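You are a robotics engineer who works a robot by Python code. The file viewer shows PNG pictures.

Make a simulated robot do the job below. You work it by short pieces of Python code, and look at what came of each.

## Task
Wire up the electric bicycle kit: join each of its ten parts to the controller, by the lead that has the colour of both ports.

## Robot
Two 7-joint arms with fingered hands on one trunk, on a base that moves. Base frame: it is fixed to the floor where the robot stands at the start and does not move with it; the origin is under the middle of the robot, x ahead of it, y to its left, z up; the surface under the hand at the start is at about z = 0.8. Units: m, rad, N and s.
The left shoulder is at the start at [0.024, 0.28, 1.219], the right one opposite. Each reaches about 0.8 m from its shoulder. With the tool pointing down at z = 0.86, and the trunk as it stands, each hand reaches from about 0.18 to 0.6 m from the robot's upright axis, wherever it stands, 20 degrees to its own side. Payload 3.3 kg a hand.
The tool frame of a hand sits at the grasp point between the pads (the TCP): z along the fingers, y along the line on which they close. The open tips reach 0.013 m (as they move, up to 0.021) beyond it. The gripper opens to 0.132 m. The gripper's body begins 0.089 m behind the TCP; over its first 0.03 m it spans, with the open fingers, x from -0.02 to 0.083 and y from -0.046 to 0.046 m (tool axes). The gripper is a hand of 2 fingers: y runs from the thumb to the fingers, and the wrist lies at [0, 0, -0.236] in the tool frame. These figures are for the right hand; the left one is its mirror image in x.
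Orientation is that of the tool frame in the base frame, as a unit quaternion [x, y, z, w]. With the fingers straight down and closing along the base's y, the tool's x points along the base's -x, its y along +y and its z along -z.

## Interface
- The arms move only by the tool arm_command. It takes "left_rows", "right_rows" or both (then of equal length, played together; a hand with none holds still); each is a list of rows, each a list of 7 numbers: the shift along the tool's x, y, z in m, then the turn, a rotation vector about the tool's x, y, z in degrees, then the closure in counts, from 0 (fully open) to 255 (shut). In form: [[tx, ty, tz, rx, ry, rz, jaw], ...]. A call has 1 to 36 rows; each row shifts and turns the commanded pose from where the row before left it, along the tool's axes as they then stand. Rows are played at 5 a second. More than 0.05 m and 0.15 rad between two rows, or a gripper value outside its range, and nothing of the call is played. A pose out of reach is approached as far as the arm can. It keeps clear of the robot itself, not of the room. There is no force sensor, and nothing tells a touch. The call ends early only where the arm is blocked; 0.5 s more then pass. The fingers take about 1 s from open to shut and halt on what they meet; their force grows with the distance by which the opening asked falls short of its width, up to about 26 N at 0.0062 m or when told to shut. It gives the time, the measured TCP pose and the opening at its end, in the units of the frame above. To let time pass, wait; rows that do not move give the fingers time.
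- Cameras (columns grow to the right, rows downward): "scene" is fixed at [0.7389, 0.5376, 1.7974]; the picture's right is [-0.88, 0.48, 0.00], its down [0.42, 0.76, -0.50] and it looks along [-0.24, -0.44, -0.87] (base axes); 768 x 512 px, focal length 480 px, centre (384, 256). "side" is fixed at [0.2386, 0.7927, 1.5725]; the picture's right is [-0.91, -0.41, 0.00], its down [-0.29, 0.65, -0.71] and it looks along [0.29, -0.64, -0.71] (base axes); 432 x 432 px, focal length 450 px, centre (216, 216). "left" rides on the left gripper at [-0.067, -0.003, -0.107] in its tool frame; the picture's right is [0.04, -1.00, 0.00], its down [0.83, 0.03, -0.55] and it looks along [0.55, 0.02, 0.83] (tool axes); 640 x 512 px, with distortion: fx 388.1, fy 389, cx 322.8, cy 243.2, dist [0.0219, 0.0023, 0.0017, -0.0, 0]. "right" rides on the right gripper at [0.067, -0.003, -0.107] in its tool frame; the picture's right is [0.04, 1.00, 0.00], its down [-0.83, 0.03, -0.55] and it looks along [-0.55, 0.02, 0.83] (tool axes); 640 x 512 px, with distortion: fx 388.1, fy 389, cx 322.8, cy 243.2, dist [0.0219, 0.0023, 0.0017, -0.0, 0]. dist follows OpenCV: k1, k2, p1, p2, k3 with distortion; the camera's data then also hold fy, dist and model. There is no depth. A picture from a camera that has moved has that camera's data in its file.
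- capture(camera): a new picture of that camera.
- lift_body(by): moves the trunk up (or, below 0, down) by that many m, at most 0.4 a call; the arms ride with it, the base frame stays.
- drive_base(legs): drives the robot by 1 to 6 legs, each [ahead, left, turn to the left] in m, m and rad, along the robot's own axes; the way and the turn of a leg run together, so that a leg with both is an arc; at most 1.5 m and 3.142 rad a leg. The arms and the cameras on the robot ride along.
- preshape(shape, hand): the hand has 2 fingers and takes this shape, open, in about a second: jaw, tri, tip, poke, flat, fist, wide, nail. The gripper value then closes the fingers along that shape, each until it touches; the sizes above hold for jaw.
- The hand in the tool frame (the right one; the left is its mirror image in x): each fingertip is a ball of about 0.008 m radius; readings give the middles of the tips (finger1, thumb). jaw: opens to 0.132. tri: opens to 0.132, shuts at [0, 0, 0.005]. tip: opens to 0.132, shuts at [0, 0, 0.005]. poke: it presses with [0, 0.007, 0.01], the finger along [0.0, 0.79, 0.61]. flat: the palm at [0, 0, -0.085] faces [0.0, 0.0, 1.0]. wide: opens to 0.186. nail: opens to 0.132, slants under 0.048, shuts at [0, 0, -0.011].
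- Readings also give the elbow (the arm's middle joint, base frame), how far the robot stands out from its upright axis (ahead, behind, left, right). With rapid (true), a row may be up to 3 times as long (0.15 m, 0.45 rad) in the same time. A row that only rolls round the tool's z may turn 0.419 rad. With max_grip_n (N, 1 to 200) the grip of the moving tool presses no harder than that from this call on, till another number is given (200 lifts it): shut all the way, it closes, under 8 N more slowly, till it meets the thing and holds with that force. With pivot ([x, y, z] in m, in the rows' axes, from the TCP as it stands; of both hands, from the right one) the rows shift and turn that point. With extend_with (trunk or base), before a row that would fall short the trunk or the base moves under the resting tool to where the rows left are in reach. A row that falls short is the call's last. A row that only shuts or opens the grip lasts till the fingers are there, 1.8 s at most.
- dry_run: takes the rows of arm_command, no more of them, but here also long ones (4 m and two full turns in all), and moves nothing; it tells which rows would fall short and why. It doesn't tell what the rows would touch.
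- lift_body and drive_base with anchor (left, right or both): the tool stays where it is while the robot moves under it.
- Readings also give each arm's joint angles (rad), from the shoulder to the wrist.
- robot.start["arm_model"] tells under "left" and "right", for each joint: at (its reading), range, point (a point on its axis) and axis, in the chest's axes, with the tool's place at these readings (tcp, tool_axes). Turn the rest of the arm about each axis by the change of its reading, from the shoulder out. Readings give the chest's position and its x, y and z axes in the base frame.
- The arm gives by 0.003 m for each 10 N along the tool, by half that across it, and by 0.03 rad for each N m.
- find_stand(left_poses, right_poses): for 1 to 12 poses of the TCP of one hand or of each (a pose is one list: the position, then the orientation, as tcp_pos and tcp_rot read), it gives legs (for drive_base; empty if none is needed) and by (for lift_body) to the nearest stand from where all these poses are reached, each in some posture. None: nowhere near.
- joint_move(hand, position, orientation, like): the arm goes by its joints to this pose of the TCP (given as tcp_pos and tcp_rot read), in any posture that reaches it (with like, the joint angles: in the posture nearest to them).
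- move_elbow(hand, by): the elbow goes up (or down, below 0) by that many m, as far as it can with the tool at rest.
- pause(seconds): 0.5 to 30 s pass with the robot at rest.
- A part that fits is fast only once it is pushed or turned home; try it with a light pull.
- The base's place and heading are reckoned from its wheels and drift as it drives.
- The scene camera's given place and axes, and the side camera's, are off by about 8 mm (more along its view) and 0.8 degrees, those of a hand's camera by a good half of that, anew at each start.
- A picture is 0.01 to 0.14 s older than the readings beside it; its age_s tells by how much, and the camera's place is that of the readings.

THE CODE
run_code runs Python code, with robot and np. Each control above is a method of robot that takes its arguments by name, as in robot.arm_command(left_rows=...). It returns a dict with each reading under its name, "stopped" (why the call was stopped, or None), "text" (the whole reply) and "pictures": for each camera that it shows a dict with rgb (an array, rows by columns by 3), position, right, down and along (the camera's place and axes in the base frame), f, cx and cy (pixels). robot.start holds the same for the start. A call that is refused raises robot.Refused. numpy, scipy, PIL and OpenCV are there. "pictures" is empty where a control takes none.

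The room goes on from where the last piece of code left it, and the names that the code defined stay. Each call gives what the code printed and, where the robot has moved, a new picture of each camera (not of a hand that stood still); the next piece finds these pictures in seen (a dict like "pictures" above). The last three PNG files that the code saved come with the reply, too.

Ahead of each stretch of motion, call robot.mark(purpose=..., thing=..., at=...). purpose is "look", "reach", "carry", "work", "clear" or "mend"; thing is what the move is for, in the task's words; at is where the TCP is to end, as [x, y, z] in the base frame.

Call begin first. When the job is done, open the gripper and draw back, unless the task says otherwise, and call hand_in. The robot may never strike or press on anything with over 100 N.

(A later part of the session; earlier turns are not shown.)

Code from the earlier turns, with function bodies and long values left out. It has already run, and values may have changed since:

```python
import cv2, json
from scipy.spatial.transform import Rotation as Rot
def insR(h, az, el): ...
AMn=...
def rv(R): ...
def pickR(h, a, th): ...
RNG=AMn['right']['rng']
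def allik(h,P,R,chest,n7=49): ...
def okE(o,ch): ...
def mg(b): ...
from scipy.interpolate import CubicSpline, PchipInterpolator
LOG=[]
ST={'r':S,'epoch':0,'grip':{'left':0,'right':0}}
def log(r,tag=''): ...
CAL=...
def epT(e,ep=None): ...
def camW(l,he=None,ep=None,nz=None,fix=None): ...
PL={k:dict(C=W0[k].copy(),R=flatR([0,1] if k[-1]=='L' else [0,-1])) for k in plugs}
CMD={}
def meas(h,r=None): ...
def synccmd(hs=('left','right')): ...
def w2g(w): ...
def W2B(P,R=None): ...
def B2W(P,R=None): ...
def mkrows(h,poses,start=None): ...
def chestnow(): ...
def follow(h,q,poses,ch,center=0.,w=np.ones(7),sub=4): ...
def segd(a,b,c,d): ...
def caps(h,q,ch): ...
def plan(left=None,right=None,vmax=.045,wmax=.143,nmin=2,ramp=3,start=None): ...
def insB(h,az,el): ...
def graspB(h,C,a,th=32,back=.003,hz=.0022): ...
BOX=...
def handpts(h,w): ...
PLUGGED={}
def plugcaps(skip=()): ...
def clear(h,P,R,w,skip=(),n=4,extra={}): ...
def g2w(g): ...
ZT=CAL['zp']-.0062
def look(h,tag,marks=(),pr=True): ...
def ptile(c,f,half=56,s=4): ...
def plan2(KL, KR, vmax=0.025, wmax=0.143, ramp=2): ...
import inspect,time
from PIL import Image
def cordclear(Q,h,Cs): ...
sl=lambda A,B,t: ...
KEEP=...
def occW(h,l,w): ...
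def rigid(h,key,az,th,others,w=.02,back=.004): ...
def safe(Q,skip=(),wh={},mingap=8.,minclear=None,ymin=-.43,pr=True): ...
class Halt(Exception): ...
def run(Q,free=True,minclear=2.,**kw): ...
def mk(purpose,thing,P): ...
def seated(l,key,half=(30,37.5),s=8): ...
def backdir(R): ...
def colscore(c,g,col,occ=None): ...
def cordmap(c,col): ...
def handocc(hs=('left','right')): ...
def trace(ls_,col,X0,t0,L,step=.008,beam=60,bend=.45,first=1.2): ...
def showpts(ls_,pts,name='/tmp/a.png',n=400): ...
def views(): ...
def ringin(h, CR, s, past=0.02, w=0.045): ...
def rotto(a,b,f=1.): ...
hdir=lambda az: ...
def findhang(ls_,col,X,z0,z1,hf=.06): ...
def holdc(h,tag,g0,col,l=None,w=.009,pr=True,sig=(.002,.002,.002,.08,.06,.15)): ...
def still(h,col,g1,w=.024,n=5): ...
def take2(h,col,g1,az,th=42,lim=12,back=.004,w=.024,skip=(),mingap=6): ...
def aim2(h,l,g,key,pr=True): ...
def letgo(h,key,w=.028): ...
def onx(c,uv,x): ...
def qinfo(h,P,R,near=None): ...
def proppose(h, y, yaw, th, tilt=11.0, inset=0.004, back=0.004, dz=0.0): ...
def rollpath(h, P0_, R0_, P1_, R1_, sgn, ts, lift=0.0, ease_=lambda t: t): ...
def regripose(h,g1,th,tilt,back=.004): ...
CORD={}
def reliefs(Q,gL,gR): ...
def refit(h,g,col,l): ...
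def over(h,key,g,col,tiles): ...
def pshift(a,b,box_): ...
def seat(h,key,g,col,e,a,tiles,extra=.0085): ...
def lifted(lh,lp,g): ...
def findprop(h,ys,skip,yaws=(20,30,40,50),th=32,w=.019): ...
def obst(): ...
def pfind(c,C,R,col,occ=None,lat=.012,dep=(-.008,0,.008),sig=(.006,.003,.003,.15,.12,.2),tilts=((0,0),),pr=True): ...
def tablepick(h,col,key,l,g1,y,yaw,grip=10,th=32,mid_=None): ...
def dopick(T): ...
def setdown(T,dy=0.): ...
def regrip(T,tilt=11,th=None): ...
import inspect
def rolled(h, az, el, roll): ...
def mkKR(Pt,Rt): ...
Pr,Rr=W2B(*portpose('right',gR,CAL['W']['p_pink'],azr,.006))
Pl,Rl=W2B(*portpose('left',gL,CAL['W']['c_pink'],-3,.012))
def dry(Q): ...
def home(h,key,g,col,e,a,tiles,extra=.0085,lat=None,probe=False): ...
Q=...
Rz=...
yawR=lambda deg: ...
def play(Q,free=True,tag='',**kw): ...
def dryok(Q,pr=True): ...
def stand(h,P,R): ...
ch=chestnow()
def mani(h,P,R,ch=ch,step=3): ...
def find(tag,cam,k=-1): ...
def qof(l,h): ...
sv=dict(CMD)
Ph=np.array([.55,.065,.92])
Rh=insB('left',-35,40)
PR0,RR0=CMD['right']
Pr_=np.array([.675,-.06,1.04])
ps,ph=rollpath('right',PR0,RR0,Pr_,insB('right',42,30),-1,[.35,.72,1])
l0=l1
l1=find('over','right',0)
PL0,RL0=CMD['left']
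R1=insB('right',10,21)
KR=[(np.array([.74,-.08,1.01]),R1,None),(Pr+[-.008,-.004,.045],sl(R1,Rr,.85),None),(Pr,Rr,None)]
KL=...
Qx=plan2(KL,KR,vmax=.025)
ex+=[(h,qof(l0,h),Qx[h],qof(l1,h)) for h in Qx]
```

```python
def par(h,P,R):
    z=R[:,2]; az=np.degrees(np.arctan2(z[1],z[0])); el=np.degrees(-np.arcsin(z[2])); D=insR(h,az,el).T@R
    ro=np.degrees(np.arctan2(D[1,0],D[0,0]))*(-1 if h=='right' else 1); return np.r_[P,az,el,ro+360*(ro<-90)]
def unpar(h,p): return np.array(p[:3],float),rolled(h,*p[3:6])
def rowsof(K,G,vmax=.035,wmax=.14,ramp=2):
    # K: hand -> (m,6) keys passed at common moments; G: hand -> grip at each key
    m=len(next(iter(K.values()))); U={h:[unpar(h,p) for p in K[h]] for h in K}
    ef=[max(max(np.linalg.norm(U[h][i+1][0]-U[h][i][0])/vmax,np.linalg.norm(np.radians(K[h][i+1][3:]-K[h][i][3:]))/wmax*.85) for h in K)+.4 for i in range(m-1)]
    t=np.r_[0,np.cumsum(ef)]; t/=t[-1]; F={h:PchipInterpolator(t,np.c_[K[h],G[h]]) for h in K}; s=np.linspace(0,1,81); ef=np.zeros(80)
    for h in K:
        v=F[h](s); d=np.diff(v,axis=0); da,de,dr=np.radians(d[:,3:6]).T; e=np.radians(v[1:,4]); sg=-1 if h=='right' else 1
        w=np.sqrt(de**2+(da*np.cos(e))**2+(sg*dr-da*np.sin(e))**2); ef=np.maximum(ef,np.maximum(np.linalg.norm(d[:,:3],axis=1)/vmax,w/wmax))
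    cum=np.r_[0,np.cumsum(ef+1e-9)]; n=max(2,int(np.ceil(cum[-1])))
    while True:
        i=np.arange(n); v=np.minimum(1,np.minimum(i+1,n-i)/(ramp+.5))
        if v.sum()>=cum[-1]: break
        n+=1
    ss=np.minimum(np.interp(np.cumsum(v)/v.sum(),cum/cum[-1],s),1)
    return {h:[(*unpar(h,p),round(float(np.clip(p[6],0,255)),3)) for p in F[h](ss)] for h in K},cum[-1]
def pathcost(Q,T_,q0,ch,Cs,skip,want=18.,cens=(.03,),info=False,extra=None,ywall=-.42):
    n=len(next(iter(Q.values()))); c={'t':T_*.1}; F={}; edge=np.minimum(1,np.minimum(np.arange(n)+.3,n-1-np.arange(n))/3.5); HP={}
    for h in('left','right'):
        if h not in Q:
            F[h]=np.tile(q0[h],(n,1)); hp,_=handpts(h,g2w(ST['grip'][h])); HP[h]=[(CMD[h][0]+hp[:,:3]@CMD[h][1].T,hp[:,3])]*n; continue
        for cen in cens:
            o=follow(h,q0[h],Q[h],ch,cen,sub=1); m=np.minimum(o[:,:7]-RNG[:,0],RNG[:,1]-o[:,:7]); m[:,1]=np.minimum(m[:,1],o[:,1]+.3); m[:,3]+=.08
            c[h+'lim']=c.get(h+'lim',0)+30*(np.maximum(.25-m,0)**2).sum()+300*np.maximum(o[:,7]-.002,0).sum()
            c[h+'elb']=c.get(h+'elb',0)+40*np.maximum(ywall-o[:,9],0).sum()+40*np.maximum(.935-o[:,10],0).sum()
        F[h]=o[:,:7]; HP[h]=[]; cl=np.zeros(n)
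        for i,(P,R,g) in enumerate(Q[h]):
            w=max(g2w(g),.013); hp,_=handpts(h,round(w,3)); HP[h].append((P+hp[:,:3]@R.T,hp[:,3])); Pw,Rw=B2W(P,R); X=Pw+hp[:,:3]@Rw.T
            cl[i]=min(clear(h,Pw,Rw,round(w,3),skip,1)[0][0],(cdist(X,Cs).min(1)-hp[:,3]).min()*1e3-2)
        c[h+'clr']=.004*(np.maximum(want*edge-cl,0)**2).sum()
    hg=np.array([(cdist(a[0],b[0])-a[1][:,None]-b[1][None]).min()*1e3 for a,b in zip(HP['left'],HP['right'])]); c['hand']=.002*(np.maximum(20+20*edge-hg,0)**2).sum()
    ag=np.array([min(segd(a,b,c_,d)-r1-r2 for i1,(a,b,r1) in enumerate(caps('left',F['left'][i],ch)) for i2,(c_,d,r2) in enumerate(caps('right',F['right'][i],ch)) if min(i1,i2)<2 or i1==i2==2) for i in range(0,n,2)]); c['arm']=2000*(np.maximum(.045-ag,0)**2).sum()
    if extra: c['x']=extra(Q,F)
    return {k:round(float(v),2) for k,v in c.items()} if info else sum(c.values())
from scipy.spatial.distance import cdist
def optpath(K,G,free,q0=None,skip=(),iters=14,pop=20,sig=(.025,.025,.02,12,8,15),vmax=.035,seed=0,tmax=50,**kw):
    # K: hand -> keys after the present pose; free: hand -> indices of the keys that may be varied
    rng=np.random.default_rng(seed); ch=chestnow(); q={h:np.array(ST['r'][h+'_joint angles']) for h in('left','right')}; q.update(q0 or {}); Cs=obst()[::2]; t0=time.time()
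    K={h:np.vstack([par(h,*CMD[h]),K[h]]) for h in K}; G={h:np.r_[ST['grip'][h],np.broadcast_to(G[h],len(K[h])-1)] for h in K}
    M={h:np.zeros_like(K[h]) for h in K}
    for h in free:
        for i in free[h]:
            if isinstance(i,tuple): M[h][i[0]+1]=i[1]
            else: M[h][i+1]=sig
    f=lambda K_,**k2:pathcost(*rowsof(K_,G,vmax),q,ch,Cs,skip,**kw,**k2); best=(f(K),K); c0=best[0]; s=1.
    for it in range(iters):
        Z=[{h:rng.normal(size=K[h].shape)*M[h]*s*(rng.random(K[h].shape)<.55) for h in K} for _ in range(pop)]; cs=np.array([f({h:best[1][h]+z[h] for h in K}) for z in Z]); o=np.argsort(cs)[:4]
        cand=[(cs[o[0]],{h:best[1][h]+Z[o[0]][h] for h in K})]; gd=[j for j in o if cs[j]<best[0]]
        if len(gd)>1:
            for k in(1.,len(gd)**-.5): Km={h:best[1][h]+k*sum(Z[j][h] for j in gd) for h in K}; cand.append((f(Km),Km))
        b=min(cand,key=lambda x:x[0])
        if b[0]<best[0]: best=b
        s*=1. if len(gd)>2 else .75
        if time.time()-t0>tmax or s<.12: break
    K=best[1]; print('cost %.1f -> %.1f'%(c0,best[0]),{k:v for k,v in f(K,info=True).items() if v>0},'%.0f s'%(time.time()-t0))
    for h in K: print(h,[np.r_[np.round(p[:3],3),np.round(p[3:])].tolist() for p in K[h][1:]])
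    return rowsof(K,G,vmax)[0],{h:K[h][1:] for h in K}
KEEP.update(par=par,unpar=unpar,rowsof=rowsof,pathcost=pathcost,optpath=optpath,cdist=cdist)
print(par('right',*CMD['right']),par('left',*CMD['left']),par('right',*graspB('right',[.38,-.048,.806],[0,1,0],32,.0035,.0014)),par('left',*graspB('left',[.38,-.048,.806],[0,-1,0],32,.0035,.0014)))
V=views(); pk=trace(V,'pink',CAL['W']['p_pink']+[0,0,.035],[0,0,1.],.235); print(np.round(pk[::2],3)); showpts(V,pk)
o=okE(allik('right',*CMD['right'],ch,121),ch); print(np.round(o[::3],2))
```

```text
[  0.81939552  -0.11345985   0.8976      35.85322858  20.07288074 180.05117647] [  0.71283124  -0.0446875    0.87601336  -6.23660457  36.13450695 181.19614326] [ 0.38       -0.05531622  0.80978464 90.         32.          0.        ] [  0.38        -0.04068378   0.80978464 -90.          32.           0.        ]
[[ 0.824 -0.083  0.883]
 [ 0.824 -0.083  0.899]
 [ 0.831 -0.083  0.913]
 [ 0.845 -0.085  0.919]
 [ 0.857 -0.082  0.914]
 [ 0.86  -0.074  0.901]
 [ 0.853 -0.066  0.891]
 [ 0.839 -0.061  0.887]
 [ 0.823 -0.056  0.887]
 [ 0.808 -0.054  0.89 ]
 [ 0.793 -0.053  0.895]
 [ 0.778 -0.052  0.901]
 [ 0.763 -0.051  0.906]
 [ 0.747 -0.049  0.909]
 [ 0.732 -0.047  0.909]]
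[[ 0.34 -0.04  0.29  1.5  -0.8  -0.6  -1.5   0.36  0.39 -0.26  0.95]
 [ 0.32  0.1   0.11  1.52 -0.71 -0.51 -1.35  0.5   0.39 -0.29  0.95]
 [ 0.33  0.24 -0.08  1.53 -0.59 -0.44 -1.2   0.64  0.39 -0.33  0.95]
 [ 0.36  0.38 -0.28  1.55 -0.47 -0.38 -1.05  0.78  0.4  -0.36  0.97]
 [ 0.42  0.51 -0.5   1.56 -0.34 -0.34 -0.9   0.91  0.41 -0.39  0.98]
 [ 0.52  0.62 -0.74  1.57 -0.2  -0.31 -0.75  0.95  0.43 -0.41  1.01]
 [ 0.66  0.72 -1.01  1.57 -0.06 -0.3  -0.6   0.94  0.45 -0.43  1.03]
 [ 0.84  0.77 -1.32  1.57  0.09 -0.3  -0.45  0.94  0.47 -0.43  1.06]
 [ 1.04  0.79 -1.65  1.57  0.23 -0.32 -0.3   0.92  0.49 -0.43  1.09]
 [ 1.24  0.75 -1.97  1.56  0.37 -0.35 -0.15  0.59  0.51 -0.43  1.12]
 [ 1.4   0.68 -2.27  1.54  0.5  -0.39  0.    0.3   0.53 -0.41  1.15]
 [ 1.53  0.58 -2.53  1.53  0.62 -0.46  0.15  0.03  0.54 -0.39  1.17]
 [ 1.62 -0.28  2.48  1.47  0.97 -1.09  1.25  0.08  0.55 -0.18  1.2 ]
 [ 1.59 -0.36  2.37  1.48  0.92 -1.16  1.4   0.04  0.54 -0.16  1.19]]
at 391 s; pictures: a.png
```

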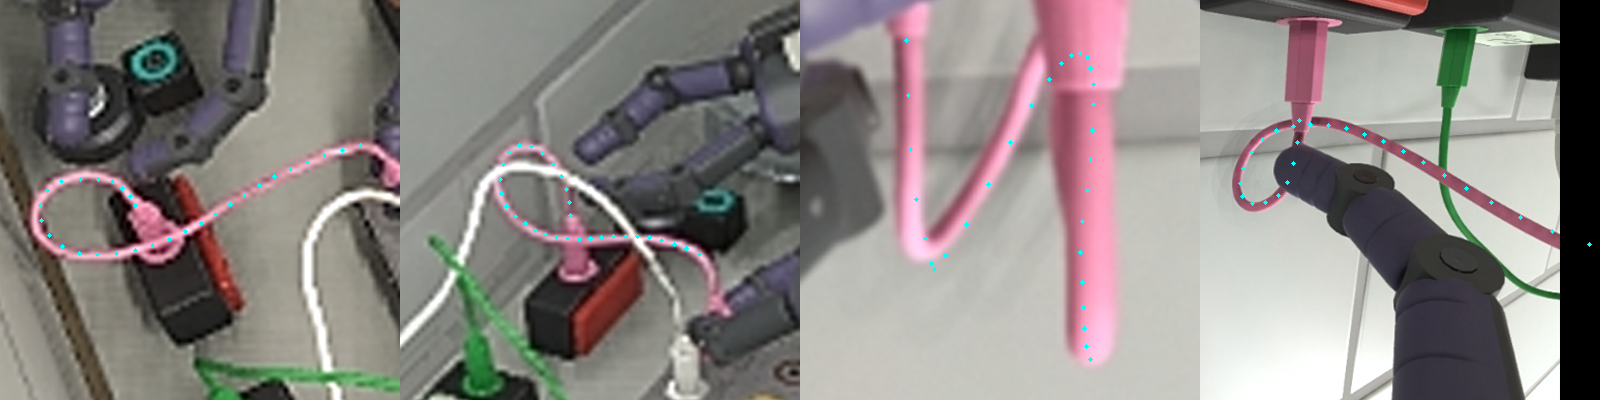

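```python
CORD['pink']=np.vstack([pk,[[.72,-.0455,.902],[.7146,-.045,.887]]]); PLUGGED['c_pink']=1
pL=par('left',*CMD['left']); pR=par('right',*CMD['right']); bL=np.r_[backdir(CMD['left'][1]),0,0,0]
hov=par('right',*W2B(*graspB('right',[.38,-.048,.8064],[0,1,0],32,.0035,.0014)))+[0,-.02,.03,0,0,0]
K={'left':np.array([pL+bL*.022+[0,0,.004,0,0,0],pL+bL*.06+[0,.03,.05,-10,0,0],[.61,.17,.98,-35,40,180],[.60,.28,1.0,-42,42,180],[.60,.33,1.0,-42,42,180]]),
   'right':np.array([pR+[-.002,-.002,.012,-2,0,-2],[.79,-.11,.95,25,20,160],[.65,-.04,.97,35,25,105],[.47,-.04,.92,70,28,35],hov])}
gl=w2g(.02); G={'left':[gl,gl,w2g(.024),w2g(.024),w2g(.024)],'right':[ST['grip']['right']]*3+[w2g(.02),w2g(.0175)]}
sv=ST['grip']['left']; ST['grip']['left']=gl
Q,Kb=optpath(K,G,{'right':[1,2,3],'left':[2,3]},q0={'right':np.array([.33,.24,-.08,1.53,-.59,-.44,-1.2])},skip=('c_pink','teal_L','p_pink'),cens=(0,.12),tmax=80,iters=20)
ST['grip']['left']=sv
for cen in (0,.12): print(np.round(follow('right',np.array([.33,.24,-.08,1.53,-.59,-.44,-1.2]),Q['right'],ch,cen)[::4],2))
```

```text
cost 1104.6 -> 20.4 {'t': 2.54, 'leftlim': 1.66, 'leftclr': 0.26, 'rightlim': 2.9, 'rightelb': 13.06} 82 s
left [[0.691, -0.042, 0.88, -6.0, 36.0, 181.0], [0.653, -0.008, 0.926, -16.0, 36.0, 181.0], [0.7, 0.165, 0.923, -45.0, 31.0, 180.0], [0.639, 0.279, 1.009, -22.0, 51.0, 190.0], [0.6, 0.33, 1.0, -42.0, 42.0, 180.0]]
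right [[0.817, -0.115, 0.91, 34.0, 20.0, 178.0], [0.802, -0.131, 0.922, 32.0, 11.0, 174.0], [0.645, -0.045, 0.954, 61.0, 21.0, 116.0], [0.471, 0.031, 0.915, 67.0, 13.0, 34.0], [0.38, -0.075, 0.84, 90.0, 32.0, 0.0]]
[[ 0.32  0.22 -0.08  1.57 -0.58 -0.49 -1.17  0.    0.39 -0.32  0.95]
 [ 0.15  0.21  0.04  1.79 -0.67 -0.4  -0.89  0.    0.34 -0.33  0.94]
 [ 0.2   0.28  0.06  1.98 -1.14 -0.43 -0.04  0.    0.36 -0.35  0.94]
 [ 0.08  0.19  0.03  2.19 -1.25 -0.49  0.6   0.    0.32 -0.33  0.93]
 [-0.2   0.01  0.01  2.27 -1.16 -0.5   0.87  0.    0.24 -0.29  0.92]
 [-0.48 -0.1  -0.01  2.26 -1.11 -0.4   1.1   0.    0.15 -0.26  0.95]
 [-0.45  0.28  0.05  2.33 -1.33 -0.28  1.82  0.    0.18 -0.37  0.95]]
[[ 0.32  0.24 -0.1   1.57 -0.56 -0.48 -1.15  0.    0.39 -0.33  0.95]
 [ 0.15  0.32 -0.08  1.8  -0.56 -0.36 -0.81  0.    0.35 -0.36  0.94]
 [ 0.21  0.47 -0.15  2.   -0.9  -0.36  0.04  0.    0.37 -0.39  0.96]
 [ 0.12  0.49 -0.27  2.21 -0.87 -0.43  0.66  0.    0.34 -0.4   0.96]
 [-0.11  0.41 -0.4   2.29 -0.63 -0.46  0.93  0.    0.28 -0.39  0.94]
 [-0.34  0.4  -0.52  2.28 -0.44 -0.35  1.18  0.    0.21 -0.39  0.95]
 [-0.3   0.8  -0.54  2.34 -0.61 -0.24  1.86  0.    0.26 -0.48  1.  ]]
at 391 s; pictures: none, as the robot has not moved
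```

```python
mk('clear','pink lead',[.60,.33,1.0])
letgo('left','c_pink',.02)
r=robot.move_elbow(hand='right',by=-.152); log(r,'elbow'); synccmd(('right',)); print(r['right_elbow'],r['right_joint angles'],r['left_width'])
pL=par('left',*CMD['left']); pR=par('right',*CMD['right'])
K={'left':np.array([pL+bL*.022+[0,0,.004,0,0,0],pL+bL*.055+[0,.04,.05,-12,1,0],[.63,.17,.975,-35,40,180],[.605,.29,.997,-41,42,180],[.60,.33,1.0,-42,42,180]]),
   'right':np.array([pR+[-.002,-.002,.008,-1,0,-2],[.795,-.115,.93,32,14,172],[.645,-.045,.954,58,20,116],[.465,-.01,.91,72,20,34],hov])}
G={'left':[gl,gl,w2g(.024),w2g(.024),w2g(.024)],'right':[ST['grip']['right']]*3+[w2g(.02),w2g(.0175)]}
Q,Kb=optpath(K,G,{},skip=('c_pink','teal_L','p_pink'),cens=(0,.06),iters=0)
for cen in (0,.06): print(np.round(follow('right',np.array(r['right_joint angles']),Q['right'],chestnow(),cen)[::3],2))
print(len(Q['left']),dryok(Q)); cordclear(Q,'left',obst()); cordclear(Q,'right',obst()); safe(Q,skip=('c_pink','teal_L','p_pink'))
```

```text
left meas-cmd mm [-1.  -1.1  0.9] mrad [-2.7 -0.5  4.9] w 0.0192 q [1.03, -0.19, -1.59, 1.25, -0.24, -1.23, 0.09]
[0.3969, -0.3468, 0.9602] [0.337, 0.321, -0.201, 1.555, -0.517, -0.415, -1.108] 0.0209
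cost 1187.2 -> 1187.2 {'t': 2.38, 'leftlim': 1174.97, 'rightlim': 0.86, 'rightelb': 9.0} 1 s
left [[0.69, -0.043, 0.878, -6.0, 36.0, 181.0], [0.657, 0.0, 0.924, -18.0, 37.0, 181.0], [0.63, 0.17, 0.975, -35.0, 40.0, 180.0], [0.605, 0.29, 0.997, -41.0, 42.0, 180.0], [0.6, 0.33, 1.0, -42.0, 42.0, 180.0]]
right [[0.817, -0.115, 0.905, 35.0, 20.0, 178.0], [0.795, -0.115, 0.93, 32.0, 14.0, 172.0], [0.645, -0.045, 0.954, 58.0, 20.0, 116.0], [0.465, -0.01, 0.91, 72.0, 20.0, 34.0], [0.38, -0.075, 0.84, 90.0, 32.0, 0.0]]
[[ 0.34  0.32 -0.19  1.56 -0.52 -0.43 -1.09  0.    0.4  -0.35  0.96]
 [ 0.19  0.26 -0.13  1.78 -0.44 -0.46 -0.99  0.    0.35 -0.34  0.94]
 [ 0.15  0.29 -0.06  1.96 -0.77 -0.51 -0.4   0.    0.34 -0.35  0.94]
 [ 0.15  0.32 -0.05  2.08 -1.04 -0.48  0.19  0.    0.35 -0.36  0.94]
 [ 0.06  0.3  -0.04  2.22 -1.12 -0.46  0.65  0.    0.32 -0.36  0.94]
 [-0.09  0.27 -0.05  2.32 -1.13 -0.46  1.01  0.    0.28 -0.35  0.93]
 [-0.25  0.23 -0.05  2.37 -1.12 -0.44  1.3   0.    0.23 -0.35  0.93]
 [-0.39  0.27 -0.04  2.37 -1.15 -0.34  1.6   0.    0.2  -0.37  0.94]
 [-0.42  0.46 -0.02  2.34 -1.28 -0.24  1.94  0.    0.2  -0.42  0.97]]
[[ 0.34  0.32 -0.21  1.56 -0.51 -0.43 -1.08  0.    0.4  -0.35  0.96]
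 [ 0.19  0.3  -0.17  1.78 -0.4  -0.45 -0.96  0.    0.36 -0.35  0.94]
 [ 0.16  0.36 -0.14  1.97 -0.7  -0.49 -0.36  0.    0.35 -0.37  0.95]
 [ 0.17  0.43 -0.16  2.09 -0.91 -0.45  0.23  0.    0.35 -0.38  0.95]
 [ 0.08  0.45 -0.19  2.23 -0.93 -0.43  0.68  0.    0.33 -0.39  0.95]
 [-0.06  0.46 -0.24  2.32 -0.88 -0.45  1.03  0.    0.29 -0.4   0.95]
 [-0.21  0.47 -0.29  2.37 -0.8  -0.43  1.31  0.    0.25 -0.41  0.95]
 [-0.34  0.55 -0.33  2.37 -0.77 -0.33  1.61  0.    0.23 -0.43  0.97]
 [-0.35  0.77 -0.35  2.34 -0.86 -0.22  1.96  0.    0.24 -0.48  1.  ]]
26 True
left cord clearance (15.8, 0, 'tknuck') end (198.6, 25, 'tnail')
right cord clearance (9.1, 0, 'fnail') end (290.9, 25, 'fmid')
left n26 margin 0.00(q2) end [0.96, -0.4, 1.12, 2.17, -0.18, -2.01, -3.0] elbow y 0.16..0.32 z>0.95 clear ((6.9, 'c_white', 'tnail'), 0)
right n26 margin 0.13(q4) end [-0.16, 1.0, -0.73, 2.34, -0.56, -0.2, 2.02] elbow y -0.51..-0.35 z>0.95 clear ((18.6, 'key', 'cam'), 3)
arm gap 0.089 hand gap ((62.4, 'fknuck', 'fmid'), 0)
UNSAFE ['left reach', 'left joint limit', 'right elbow at wall']
at 394 s; pictures: scene, left, side
```

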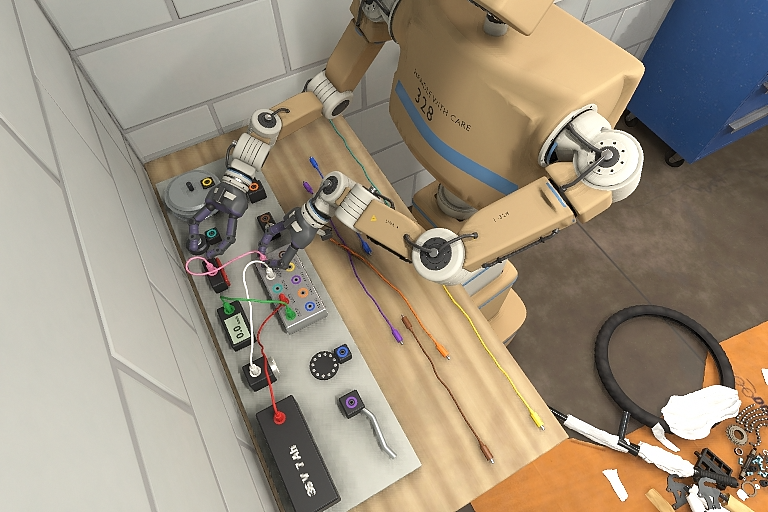

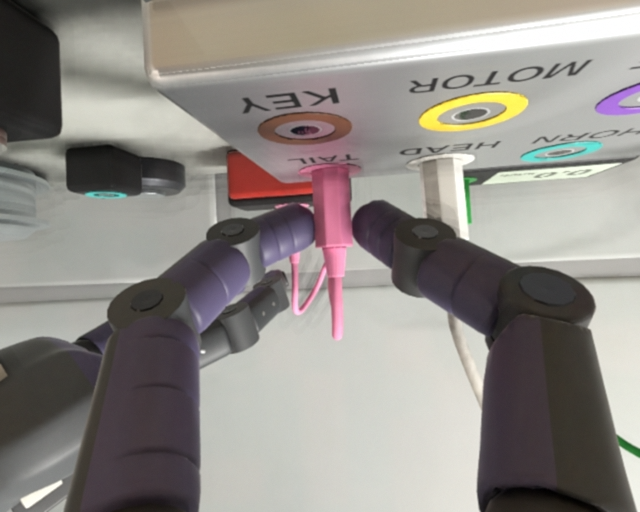

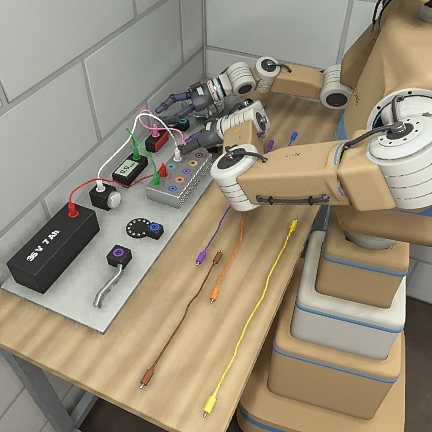

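```python
src=inspect.getsource(safe).replace('def safe(Q,skip=(),','def safe(Q,cen=.04,skip=(),').replace('Q[h],ch,.15)','Q[h],ch,cen)'); exec(src); KEEP['safe']=safe
qL=np.array(ST['r']['left_joint angles']); qR=np.array(ST['r']['right_joint angles'])
KRr=np.array([pR+[-.002,-.002,.008,-1,0,-2],[.797,-.12,.928,32,12,173],[.645,-.04,.954,60,20,116],[.47,.025,.912,68,14,34],hov])
for KLl in ([[.64,-.02,.93,-10,37,181],[.585,.10,.985,-15,38,180],[.585,.25,1.01,-22,40,180],[.60,.31,1.02,-25,40,180]],
            [[.64,-.02,.93,-10,37,181],[.57,.08,.98,-22,40,180],[.57,.24,1.0,-28,42,180],[.60,.32,1.0,-30,42,180]],
            [[.645,-.015,.93,-10,37,181],[.62,.12,.985,-12,42,180],[.62,.26,1.0,-18,46,180],[.62,.32,1.0,-22,46,180]]):
    K={'left':np.vstack([pL,pL+bL*.022+[0,0,.004,0,0,0],KLl]),'right':np.vstack([pR,KRr])}; Gk={h:np.r_[ST['grip'][h],G[h]] for h in G}
    Q,_=rowsof(K,Gk)
    for cen in(0,.06): o=follow('left',qL,Q['left'],ch,cen); print(cen,np.round(o[-1],2),np.round(np.minimum(o[:,:7]-RNG[:,0],RNG[:,1]-o[:,:7]).min(0),2))
for cen in(0,.06): print(np.round(follow('right',qR,Q['right'],ch,cen)[-9::2],2))
```

```text
0 [ 0.42  0.1   0.02  2.37  0.98 -2.01 -2.81  0.07  0.33  0.33  0.96] [1.31 0.23 0.97 0.   0.07 0.   0.19]
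0.06 [ 0.43 -0.07  0.18  2.37  0.74 -2.01 -2.81  0.07  0.34  0.28  0.96] [1.35 0.23 0.98 0.   0.08 0.   0.2 ]
0 [ 0.58 -0.35  0.59  2.29  0.3  -2.01 -2.93  0.09  0.37  0.21  0.99] [1.24 0.05 0.97 0.   0.   0.   0.06]
0.06 [ 0.59 -0.37  0.61  2.29  0.27 -2.01 -2.93  0.08  0.38  0.21  0.99] [1.29 0.03 0.98 0.   0.02 0.   0.07]
0 [ 0.55 -0.36  0.48  2.25  0.15 -2.01 -2.62  0.03  0.37  0.21  0.99] [1.38 0.04 0.97 0.16 0.99 0.   0.38]
0.06 [ 0.53 -0.32  0.43  2.25  0.21 -2.01 -2.63  0.04  0.36  0.22  0.98] [1.41 0.08 0.98 0.16 1.03 0.   0.37]
[[-0.31  0.08 -0.1   2.28 -0.99 -0.45  1.02  0.    0.21 -0.31  0.93]
 [-0.44  0.06 -0.11  2.27 -0.99 -0.38  1.17  0.    0.17 -0.31  0.94]
 [-0.48  0.17 -0.08  2.3  -1.08 -0.33  1.48  0.    0.17 -0.34  0.95]
 [-0.45  0.37 -0.03  2.33 -1.23 -0.27  1.83  0.    0.19 -0.39  0.96]
 [-0.43  0.49 -0.02  2.33 -1.3  -0.23  1.97  0.    0.2  -0.42  0.97]]
[[-0.26  0.32 -0.34  2.29 -0.68 -0.43  1.06  0.    0.23 -0.37  0.94]
 [-0.37  0.32 -0.37  2.28 -0.64 -0.36  1.21  0.    0.2  -0.37  0.95]
 [-0.41  0.45 -0.37  2.31 -0.69 -0.3   1.52  0.    0.2  -0.41  0.96]
 [-0.38  0.68 -0.35  2.33 -0.8  -0.25  1.86  0.    0.23 -0.46  0.99]
 [-0.35  0.81 -0.37  2.34 -0.86 -0.21  1.99  0.    0.25 -0.49  1.01]]
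at 394 s; pictures: none, as the robot has not moved
```

```python
print({k:(np.round(v,3).tolist() if hasattr(v,'shape') else v) for k,v in AMn['left'].items()})
print(len(handpts('left',.02)[0]),chestnow())
```

```text
{'p': [[0.015, 0.214, 0.001], [0.015, 0.28, 0.001], [0.075, 0.321, 0.05], [0.228, 0.392, 0.168], [0.296, 0.204, 0.167], [0.335, 0.21, 0.108], [0.337, 0.21, 0.053]], 'a': [[0.0, -1.0, -0.0], [-0.636, -0.0, 0.772], [-0.682, -0.469, -0.562], [0.538, 0.199, -0.819], [-0.812, -0.138, -0.567], [-0.165, 0.986, -0.004], [-0.026, -0.001, 1.0]], 'at': [2.256, 0.489, -1.798, 1.929, -1.46, 0.577, -1.736], 'tcp': [0.341, 0.21, -0.128], 'T': [[-1.0, -0.0, 0.026], [-0.0, 1.0, 0.001], [-0.026, 0.001, -1.0]], 'rng': [[-1.152, 2.967], [-0.401, 2.566], [-2.566, 2.566], [0.035, 2.513], [-1.466, 1.466], [-2.007, 2.007], [-3.002, 3.002]]}
54 (array([ 0.2175, -0.002 ,  1.2136]), array([[ 0.9904, -0.1362,  0.024 ],
       [ 0.1362,  0.9907,  0.0015],
       [-0.024 ,  0.0018,  0.9997]]))
at 394 s; pictures: none, as the robot has not moved
```

```python
from scipy.spatial import cKDTree
def brod(a,t):
    Kx=np.array([[0,-a[2],a[1]],[a[2],0,-a[0]],[-a[1],a[0],0]]); return np.eye(3)+np.sin(t)[...,None,None]*Kx+(1-np.cos(t))[...,None,None]*(Kx@Kx)
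def bfk(h,q):
    m=AMn[h]; N=len(q); R=np.tile(np.eye(3),(N,1,1)); t=np.zeros((N,3)); pts=np.zeros((N,7,3)); axs=pts.copy()
    for i in range(7):
        p,a=m['p'][i],m['a'][i]; pts[:,i]=R@p+t; axs[:,i]=R@a; R=R@brod(a/np.linalg.norm(a),q[:,i]-m['at'][i]); t=pts[:,i]-R@p
    return R@m['tcp']+t,R@m['T'],pts,axs
def bunpar(h,p):
    az,el,ro=np.radians(np.moveaxis(p[...,3:6],-1,0)); ro=ro*(-1 if h=='right' else 1); z=np.stack([np.cos(az)*np.cos(el),np.sin(az)*np.cos(el),-np.sin(el)],-1)
    x=np.stack([np.cos(az)*np.sin(el),np.sin(az)*np.sin(el),np.cos(el)],-1)*(1 if h=='right' else -1); y=np.cross(z,x); c,s=np.cos(ro)[...,None],np.sin(ro)[...,None]
    return p[...,:3],np.stack([c*x+s*y,c*y-s*x,z],-1)
def bfollow(h,q0,P,R,ch,cen):
    cp,cR=ch; N,n=P.shape[:2]; q=np.tile(q0,(N,1)); md=RNG.mean(1); hf=(RNG[:,1]-RNG[:,0])/2; Pd=(P-cp)@cR; Rd=cR.T@R; oq=np.zeros((N,n,7)); oe=np.zeros((N,n)); op=np.zeros((N,n,7,3))
    for i in range(n):
        for k in range(4):
            p,T,pts,ax=bfk(h,q); D=Rd[:,i]@T.transpose(0,2,1); e=np.c_[Pd[:,i]-p,.125*np.stack([D[:,2,1]-D[:,1,2],D[:,0,2]-D[:,2,0],D[:,1,0]-D[:,0,1]],1)]
            if k==3: break
            J=np.concatenate([np.cross(ax,p[:,None]-pts),.25*ax],2).transpose(0,2,1); u=(q-md)/hf; wi=1/(1+30*np.maximum(np.abs(u)-.85,0)**2/.0225); JW=J*wi[:,None]
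            nl=-cen*u/hf*(k==0); rhs=e*(.5 if k==0 else 1)-(J@nl[...,None])[...,0]; dq=(JW.transpose(0,2,1)@np.linalg.solve(JW@J.transpose(0,2,1)+1e-5*np.eye(6),rhs[...,None]))[...,0]+nl
            q=np.clip(q+np.clip(dq,-.5,.5),RNG[:,0],RNG[:,1])
        oq[:,i]=q; oe[:,i]=np.linalg.norm(e,axis=1); op[:,i]=cp+pts@cR.T
    return oq,oe,op
def knots(K,vmax=.035,wmax=.14):
    m=len(next(iter(K.values()))); ef=[max(max(np.linalg.norm(K[h][i+1,:3]-K[h][i,:3])/vmax,np.linalg.norm(np.radians(K[h][i+1,3:]-K[h][i,3:]))/wmax*.85) for h in K)+.4 for i in range(m-1)]
    t=np.r_[0,np.cumsum(ef)]; return t/t[-1]
def effort(h,v):
    d=np.diff(v,axis=-2); da,de,dr=np.radians(np.moveaxis(d[...,3:6],-1,0)); e=np.radians(v[...,1:,4]); sg=-1 if h=='right' else 1
    return np.linalg.norm(d[...,:3],axis=-1),np.sqrt(de**2+(da*np.cos(e))**2+(sg*dr+da*np.sin(e)*-1)**2)
def rowsof(K,G,vmax=.035,wmax=.14,ramp=2,t=None):
    t=knots(K,vmax,wmax) if t is None else t; F={h:PchipInterpolator(t,np.c_[K[h],G[h]]) for h in K}; s=np.linspace(0,1,161); ef=np.zeros(160)
    for h in K:
        P,R=bunpar(h,F[h](s)); w=np.arccos(np.clip((np.einsum('nij,nij->n',R[1:],R[:-1])-1)/2,-1,1)); ef=np.maximum(ef,np.maximum(np.linalg.norm(np.diff(P,axis=0),axis=1)/vmax,w/wmax))
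    cum=np.r_[0,np.cumsum(ef+1e-9)]; n=max(2,int(np.ceil(cum[-1])))
    while True:
        i=np.arange(n); v=np.minimum(1,np.minimum(i+1,n-i)/(ramp+.5))
        if v.sum()>=cum[-1]: break
        n+=1
    ss=np.minimum(np.interp(np.cumsum(v)/v.sum(),cum/cum[-1],s),1)
    return {h:[(*unpar(h,p),round(float(np.clip(p[6],0,255)),3)) for p in F[h](ss)] for h in K}
def scenetrees(skip):
    big=[]; 
    for k,(a,b,r_) in plugcaps(skip).items():
        if '.' not in k: big+=[a+(b-a)*u for u in(0,.5,1)]
    return cKDTree(np.array(big)),cKDTree(obst()),np.array([v for k,v in BOX.items() if k not in skip],float)
def optpath(K,G,free,skip=(),iters=22,N=100,sig=(.025,.025,.02,12,8,15),vmax=.035,seed=0,want=18.,cens=(0.,.06),ywall=-.42,reg=.02,extra=None,start=None,q0=None,n=26,pr=True,hgapw=40):
    rng=np.random.default_rng(seed); ch=chestnow(); cp,cR=ch; q={h:np.array(ST['r'][h+'_joint angles']) for h in('left','right')}; q.update(q0 or {}); t0=time.time()
    st={h:par(h,*CMD[h]) for h in('left','right')}; st.update(start or {}); mov=list(K)
    K={h:np.vstack([st[h],K[h]]) for h in K}; G={h:np.r_[ST['grip'][h],np.broadcast_to(G[h],len(K[h])-1)] for h in K}; tk=knots(K,vmax); s=np.linspace(0,1,n+1)
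    M={h:np.zeros_like(K[h]) for h in K}
    for h in free:
        for i in free[h]:
            if isinstance(i,tuple): M[h][i[0]+1]=i[1]
            else: M[h][i+1]=sig
    tp,tc,bx=scenetrees(skip); Re,te=epT(ST['epoch']); edge=np.minimum(1,np.minimum(np.arange(n)+.5,n-1-np.arange(n))/3.5); HPs={}
    for h in('left','right'):
        gs=PchipInterpolator(tk,G[h])(s[1:]) if h in K else [ST['grip'][h]]*n; nm=handpts(h,.02)[1]; kp=[i for i,x in enumerate(nm) if not x.endswith('nail')]
        HPs[h]=np.array([handpts(h,max(g2w(g),.013))[0][kp] for g in gs]); HPs[h][:,[j for j,i in enumerate(kp) if nm[i].endswith('ball')],3]=.009
    def ev(KB,info=False):
        Nn=len(next(iter(KB.values()))); c={}; SP={}; V_={}; ef=np.zeros((Nn,n))
        for h in('left','right'):
            if h in KB: v=PchipInterpolator(tk,KB[h],axis=1)(s)
            else: v=np.tile(st[h],(1,n+1,1))
            P,R=bunpar(h,v[:,1:]); V_[h]=(P,R,v)
            if h in KB:
                dl,dw=effort(h,v); ef=np.maximum(ef,np.maximum(dl/vmax,dw/.14)); c[h+'len']=dl.sum(1)*4+dw.sum(1)*.6+reg*(((KB[h]-K[h])/np.maximum(M[h],1e-9))**2).sum((1,2))
                c[h+'lim']=c[h+'elb']=0
                for cen in cens:
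                    oq,oe,op=bfollow(h,q[h],P,R,ch,cen); m=np.minimum(oq-RNG[:,0],RNG[:,1]-oq); m[...,1]=np.minimum(m[...,1],(oq[...,1]+.24)*2); m[...,3]+=.08
                    c[h+'lim']=c[h+'lim']+20*(np.maximum(.28-m,0)**2).sum((1,2))+300*np.minimum(np.maximum(oe-.002,0),.05).sum(1)+20*(np.maximum(np.abs(np.diff(oq,axis=1))-.35,0)**2).sum((1,2))
                    c[h+'elb']=c[h+'elb']+40*np.maximum(ywall-op[:,:,3,1],0).sum(1)+40*np.maximum(.925-op[:,:,3,2],0).sum(1)
                if info and pr: print(h,'end q',np.round(oq[0,-1],2).tolist(),'elbow',np.round(op[0,-1,3],2).tolist(),'min y %.3f'%op[0,:,3,1].min(),'margin %.2f'%m.min())
            else: op=np.tile(cp+bfk(h,q[h][None])[2]@cR.T,(1,n,1,1)).reshape(1,n,7,3)
            X=P[:,:,None]+np.einsum('Nnij,nkj->Nnki',R,HPs[h][...,:3]); fa=np.stack([op[:,:,3]+(op[:,:,4]-op[:,:,3])*u for u in(0,.33,.66,1)]+[op[:,:,5]],2)
            X=np.concatenate([X,fa],2); r_=np.c_[HPs[h][...,3],np.tile([.06,.055,.05,.048,.048],(n,1))]; SP[h]=(X,r_)
            if h in KB:
                Xw=X@Re.T+te; d=Xw[...,2]-ZT
                for x0,x1,y0,y1,z in bx: d=np.minimum(d,np.sqrt(np.maximum(np.maximum(x0-Xw[...,0],Xw[...,0]-x1),0)**2+np.maximum(np.maximum(y0-Xw[...,1],Xw[...,1]-y1),0)**2+np.maximum(Xw[...,2]-z,0)**2))
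                d=np.minimum(d,np.minimum(tp.query(Xw,distance_upper_bound=.09)[0]-.0068,tc.query(Xw,distance_upper_bound=.09)[0]-.004)); cl=((d-r_)*1e3).min(2)
                c[h+'clr']=.005*(np.maximum(want*edge-cl,0)**2).sum(1)
                Xc=(X-cp)@cR; db=np.minimum(np.linalg.norm(np.maximum(np.abs(Xc-[0,0,-.08])-[.13,.17,.17],0),axis=-1),np.linalg.norm(np.maximum(np.abs(Xc-[-.02,0,-.35])-[.10,.11,.12],0),axis=-1))-r_
                c[h+'body']=2000*(np.maximum(.015-db.min(2),0)**2).sum(1)
                if info and pr: print('   clearance %.1f (mid %.1f) body %.3f'%(cl.min(),cl[0,3:-3].min(),db.min()))
        (A,ra),(B,rb)=SP['left'],SP['right']; sub=[0,2,3,4,8,10,12,14,15,16,18,19,20,24,26,28,30,31]+list(range(A.shape[2]-17,A.shape[2])); sub=sorted(set(i for i in sub if i<A.shape[2]))
        A,B,ra,rb=A[:,:,sub].astype(np.float32),B[:,:,sub].astype(np.float32),ra[:,sub],rb[:,sub]
        D=np.sqrt(np.maximum((A**2).sum(-1)[...,None]+(B**2).sum(-1)[...,None,:]-2*A@B.transpose(0,1,3,2),0))-ra[...,None]-rb[:,None]; hg=D.min((2,3))*1e3
        c['gap']=.003*(np.maximum(18+(hgapw-18)*edge-hg,0)**2).sum(1); c['t']=ef.sum(1)*.1
        if extra: c['x']=extra(V_)
        if info:
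            if pr: print('   gap %.0f'%hg.min(),{k:round(float(np.ravel(v)[0]),1) for k,v in c.items() if np.ravel(v)[0]>.05})
        return sum(c.values())
    mu={h:K[h].copy() for h in K}; sd={h:M[h].copy() for h in K}; c0=float(ev({h:K[h][None] for h in K})[0]); best=(c0,K)
    for it in range(iters if free else 0):
        KB={h:mu[h]+sd[h]*rng.normal(size=(N,)+K[h].shape) for h in K}
        for h in K: KB[h][0]=mu[h]; KB[h][1]=best[1][h]
        cs=ev(KB); o=np.argsort(cs)[:N//5]; w=np.log(len(o)+.5)-np.log(np.arange(1,len(o)+1)); w/=w.sum()
        if cs[o[0]]<best[0]: best=(float(cs[o[0]]),{h:KB[h][o[0]].copy() for h in K})
        for h in K: E=KB[h][o]; sd[h]=np.sqrt(.6*sd[h]**2+.4*np.einsum('n,nij->ij',w,(E-mu[h])**2)); mu[h]=np.einsum('n,nij->ij',w,E)
    K=best[1]; ev({h:K[h][None] for h in K},True)
    if pr:
        print('cost %.1f -> %.1f'%(c0,best[0]),'%.0f s'%(time.time()-t0))
        for h in K: print(h,[np.r_[np.round(p[:3],3),np.round(p[3:])].tolist() for p in K[h][1:]])
    return rowsof(K,G,vmax,t=tk),{h:K[h][1:] for h in K}
KEEP.update(brod=brod,bfk=bfk,bunpar=bunpar,bfollow=bfollow,knots=knots,effort=effort,rowsof=rowsof,scenetrees=scenetrees,optpath=optpath)
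v=np.array([[0,0,0,10,40,20.],[0,0,0,15,40,25.]])
for h in('left','right'): P,R=bunpar(h,v); print(np.abs(R[0]-rolled(h,10,40,20)).max(),effort(h,v)[1],np.linalg.norm(rv(R[0].T@R[1])))
K={'left':np.array([pL+bL*.022+[0,0,.004,0,0,0],[.655,-.005,.925,-15,36,181],[.665,.16,.96,-35,38,180],[.65,.28,1.0,-35,45,180],[.63,.33,1.0,-40,45,180]]),'right':KRr}
Q,Kb=optpath(K,G,{'right':[1,2,3],'left':[1,2,3,(4,(.02,.0,.02,10,8,15))]},skip=('c_pink','teal_L','p_pink'))
```

```text
0.0 [0.0737608] 0.07374157560986168
5.551115123125783e-17 [0.15818055] 0.15817157909918683
left end q [1.31, 1.24, -1.22, 2.02, -0.86, -0.02, 0.05] elbow [0.27, 0.56, 1.19] min y 0.235 margin 0.15
   clearance 10.2 (mid 32.8) body 0.070
right end q [-0.41, 0.62, -0.14, 2.33, -1.12, -0.22, 1.98] elbow [0.22, -0.45, 0.98] min y -0.452 margin 0.26
   clearance 7.6 (mid 13.8) body -0.005
   gap 73 {'leftlen': 2.1, 'leftlim': 0.7, 'rightlen': 4.2, 'rightlim': 1.4, 'rightelb': 1.3, 'rightclr': 0.1, 'rightbody': 0.8, 't': 2.5}
cost 30.7 -> 13.6 31 s
left [[0.69, -0.043, 0.878, -6.0, 36.0, 181.0], [0.674, 0.006, 0.907, -19.0, 32.0, 177.0], [0.659, 0.148, 0.96, -28.0, 35.0, 173.0], [0.645, 0.269, 0.995, -33.0, 41.0, 176.0], [0.63, 0.33, 1.001, -37.0, 43.0, 175.0]]
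right [[0.817, -0.115, 0.905, 35.0, 20.0, 178.0], [0.794, -0.11, 0.924, 42.0, 16.0, 161.0], [0.638, -0.076, 0.927, 56.0, 7.0, 119.0], [0.529, 0.023, 0.873, 61.0, -2.0, 46.0], [0.38, -0.075, 0.84, 90.0, 32.0, 0.0]]
at 394 s; pictures: none, as the robot has not moved
```

```python
K={h:Kb[h].copy() for h in Kb}; K['right'][-1]=[.384,-.052,.84,88,30,0]; K['left'][1]=[.668,0,.912,-17,33,178]
Q,Kb=optpath(K,G,{'right':[1,2,3]},skip=('c_pink','teal_L','p_pink'),iters=14,sig=(.015,.015,.012,8,5,10))
ok=safe(Q,skip=('c_pink','teal_L','p_pink'),minclear=2,ymin=-.445) and dryok(Q); print(ok,len(Q['left']))
if ok:
    mk('reach','teal lead',Q['right'][-1][0]); r=play(Q); print(r['right_elbow'])
    l=look('right','hover',pr=True); c=camW(l)
    g1=pfind(c,PL['teal_L']['C'],PL['teal_L']['R'],'teal',occ=occW('right',l,.0175),lat=.008,dep=(0,),sig=(.0004,.003,.003,.1,.01,.05)); Image.fromarray(ptile(c,g1,(50,60),5)).save('/tmp/a.png')
```

```text
left end q [1.13, 1.21, -0.98, 2.01, -0.95, -0.04, 0.03] elbow [0.28, 0.55, 1.17] min y 0.234 margin 0.15
   clearance 9.7 (mid 33.4) body 0.070
right end q [-0.4, 0.57, -0.22, 2.3, -1.05, -0.27, 1.95] elbow [0.22, -0.44, 0.98] min y -0.439 margin 0.29
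   clearance 7.5 (mid 17.4) body 0.000
   gap 72 {'leftlen': 2.1, 'leftlim': 0.7, 'rightlen': 4.1, 'rightlim': 1.1, 'rightelb': 0.8, 'rightbody': 0.5, 't': 2.4}
cost 12.1 -> 11.6 14 s
left [[0.69, -0.043, 0.878, -6.0, 36.0, 181.0], [0.668, 0.0, 0.912, -17.0, 33.0, 178.0], [0.659, 0.148, 0.96, -28.0, 35.0, 173.0], [0.645, 0.269, 0.995, -33.0, 41.0, 176.0], [0.63, 0.33, 1.001, -37.0, 43.0, 175.0]]
right [[0.817, -0.115, 0.905, 35.0, 20.0, 178.0], [0.784, -0.112, 0.924, 42.0, 15.0, 161.0], [0.636, -0.076, 0.93, 54.0, 7.0, 119.0], [0.543, 0.005, 0.876, 57.0, 1.0, 55.0], [0.384, -0.052, 0.84, 88.0, 30.0, 0.0]]
left n26 margin 0.22(q2) end [1.15, 1.21, -1.01, 2.01, -0.94, -0.04, 0.03] elbow y 0.23..0.56 z>1.06 clear ((7.1, 'c_white', 'tnail'), 0)
right n26 margin 0.21(q4) end [-0.41, 0.5, -0.14, 2.3, -1.15, -0.27, 1.94] elbow y -0.42..-0.30 z>0.93 clear ((16.6, 'blue_L.rel', 'tmid'), 17)
arm gap 0.089 hand gap ((62.6, 'fknuck', 'fmid'), 0)
True 26
left meas-cmd mm [ 1.9  0.8 -0.6] mrad [ 4.  -0.7 -0.8] w 0.0225 q [1.16, 1.2, -1.0, 2.02, -0.96, -0.05, 0.04]
right meas-cmd mm [ 0.9 -0.2  0.5] mrad [-3.4  2.1  0.2] w 0.017 q [-0.43, 0.45, -0.08, 2.31, -1.22, -0.27, 1.94]
[0.1985, -0.4116, 0.9649]
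right marks [] [] err 0 nz [0. 0. 0. 0. 0. 0.]
teal C [ 0.3795 -0.0477  0.806 ] axis [0. 1. 0.] 98/137 col 1.00
at 401 s; pictures: scene, right, left, side, a.png
```

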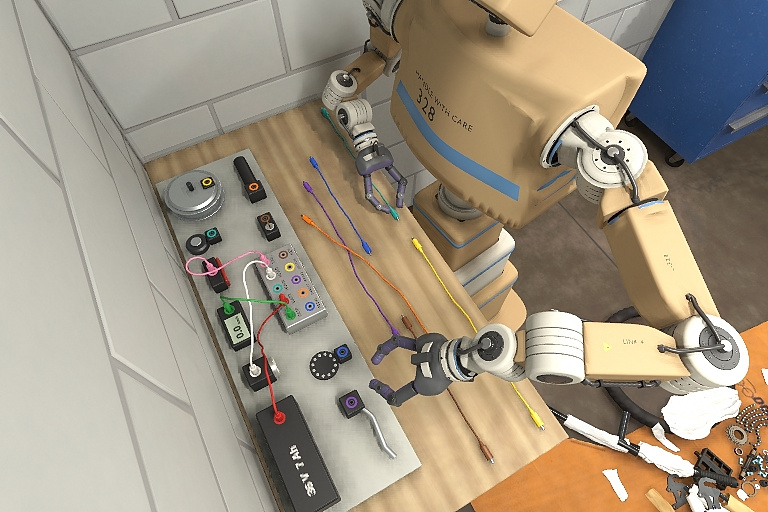

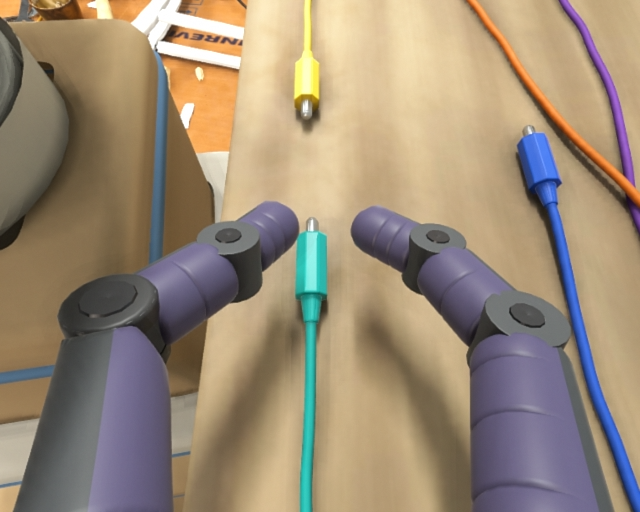

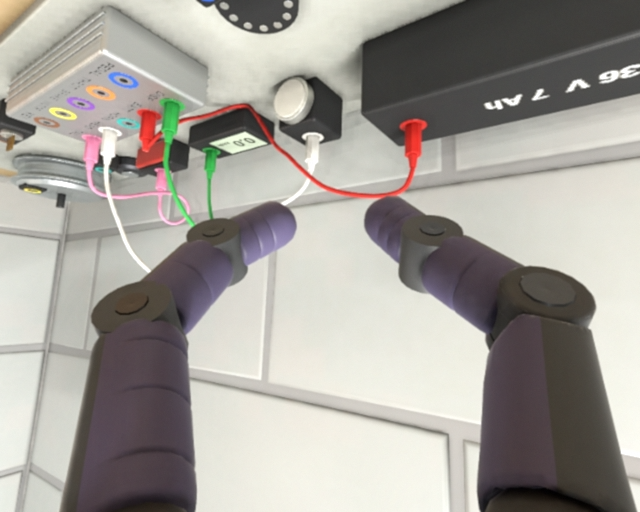

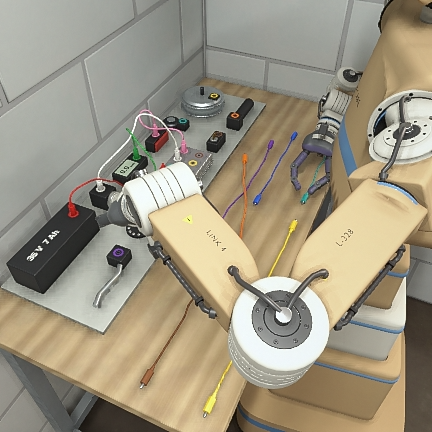

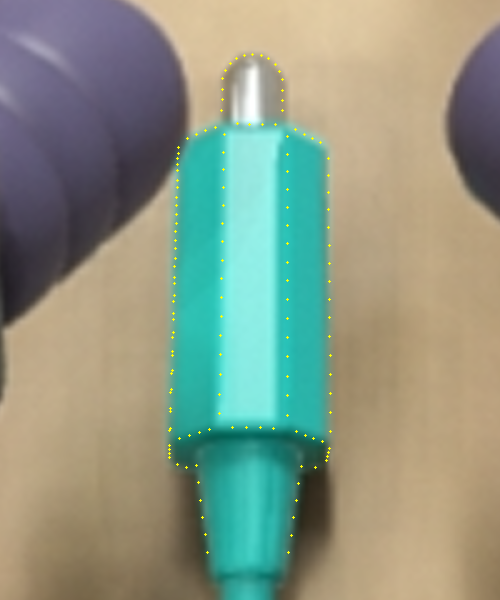

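```python
T=tablepick('right','teal','teal_L',l,g1,.17,42,mid_=lambda Pg,Rg,Pq,Rq:[(Pg+(Pq-Pg)*[.25,.28,0]+[0,0,.03],sl(Rg,Rq,.3),255.),(Pg+(Pq-Pg)*[.7,.78,0]+[0,0,.03],sl(Rg,Rq,.8),255.)])
Q2=plan(right=T['KC'],vmax=.022,ramp=1,start={'right':(T['Pg'],T['Rg'])})
okd=dryok({'right':T['Q1']['right']+Q2['right']}); print(T['ok'],okd,len(Q2['right']))
if T['ok'] and okd: dopick(T)
```

```text
right vis-cmd mm [-0.7 -0.7  2. ] mrad [ 1.5 -1.7 -0.7]
right n21 margin 0.14(q2) end [0.1, -0.26, -0.69, 1.48, 0.12, -0.69, 1.38] elbow y -0.42..-0.18 z>0.93 clear ((6.9, 'ctrl', 'flink'), 20)
arm gap 0.242 hand gap ((165.5, 'fknuck', 'cam'), 20)
plate clearance on the carry 1.1
True True 17
right meas-cmd mm [-0.5 -0.9  3. ] mrad [7.4 1.4 0.9] w 0.0194 q [-0.42, 0.48, -0.15, 2.2, -1.16, -0.26, 1.82]
right meas-cmd mm [-0.5 -0.1  6.5] mrad [13.7  6.3  3.7] w 0.0065 q [-0.41, 0.48, -0.15, 2.19, -1.16, -0.25, 1.83]
ball z 0.8096 -> 0.8108 [[0.0, 0.0128, 0.0063], [-0.0007, -0.0133, 0.0061]]
STOPPED stopped in row 1 (right hand): the arm was blocked; the commanded pose is now the measured one
about the tool's z of: [1.047, -4.887]
trunk travel left (down, up): [-0.496, 0.265]
robot x, y, heading: [0.2115, -0.0001, 0.131]
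stands out: [0.495, 0.301, 0.615, 0.546]
chest position: [0.2155, 0.0004, 1.2142]
chest axes: [[0.9904, 0.1364, -0.023], [-0.1364, 0.9906, -0.0007], [0.0227, 0.0038, 0.9997]]
stopped in row 1 (right hand): the arm was blocked; the commanded pose is now the measured one
Traceback (most recent call last):
  File "code294", line 4, in <module>
    if T['ok'] and okd: dopick(T)
                        ~~~~~~^^^
  File "code247", line 5, in dopick
    mk('carry',col+' lead',T['Pq']); run(plan(**{h:T['KC']},vmax=.022,ramp=1),free=False,skip=(key,'table','plate'),wh={h:.012},minclear=0,pr=False)
                                     ~~~^^^^^^^^^^^^^^^^^^^^^^^^^^^^^^^^^^^^^^^^^^^^^^^^^^^^^^^^^^^^^^^^^^^^^^^^^^^^^^^^^^^^^^^^^^^^^^^^^^^^^^^^^^^^
  File "code194", line 27, in run
    if r['stopped']: synccmd(); raise Halt(r['stopped'])
                                ^^^^^^^^^^^^^^^^^^^^^^^^
Halt: stopped in row 1 (right hand): the arm was blocked; the commanded pose is now the measured one
at 404 s; pictures: scene, right, side
```

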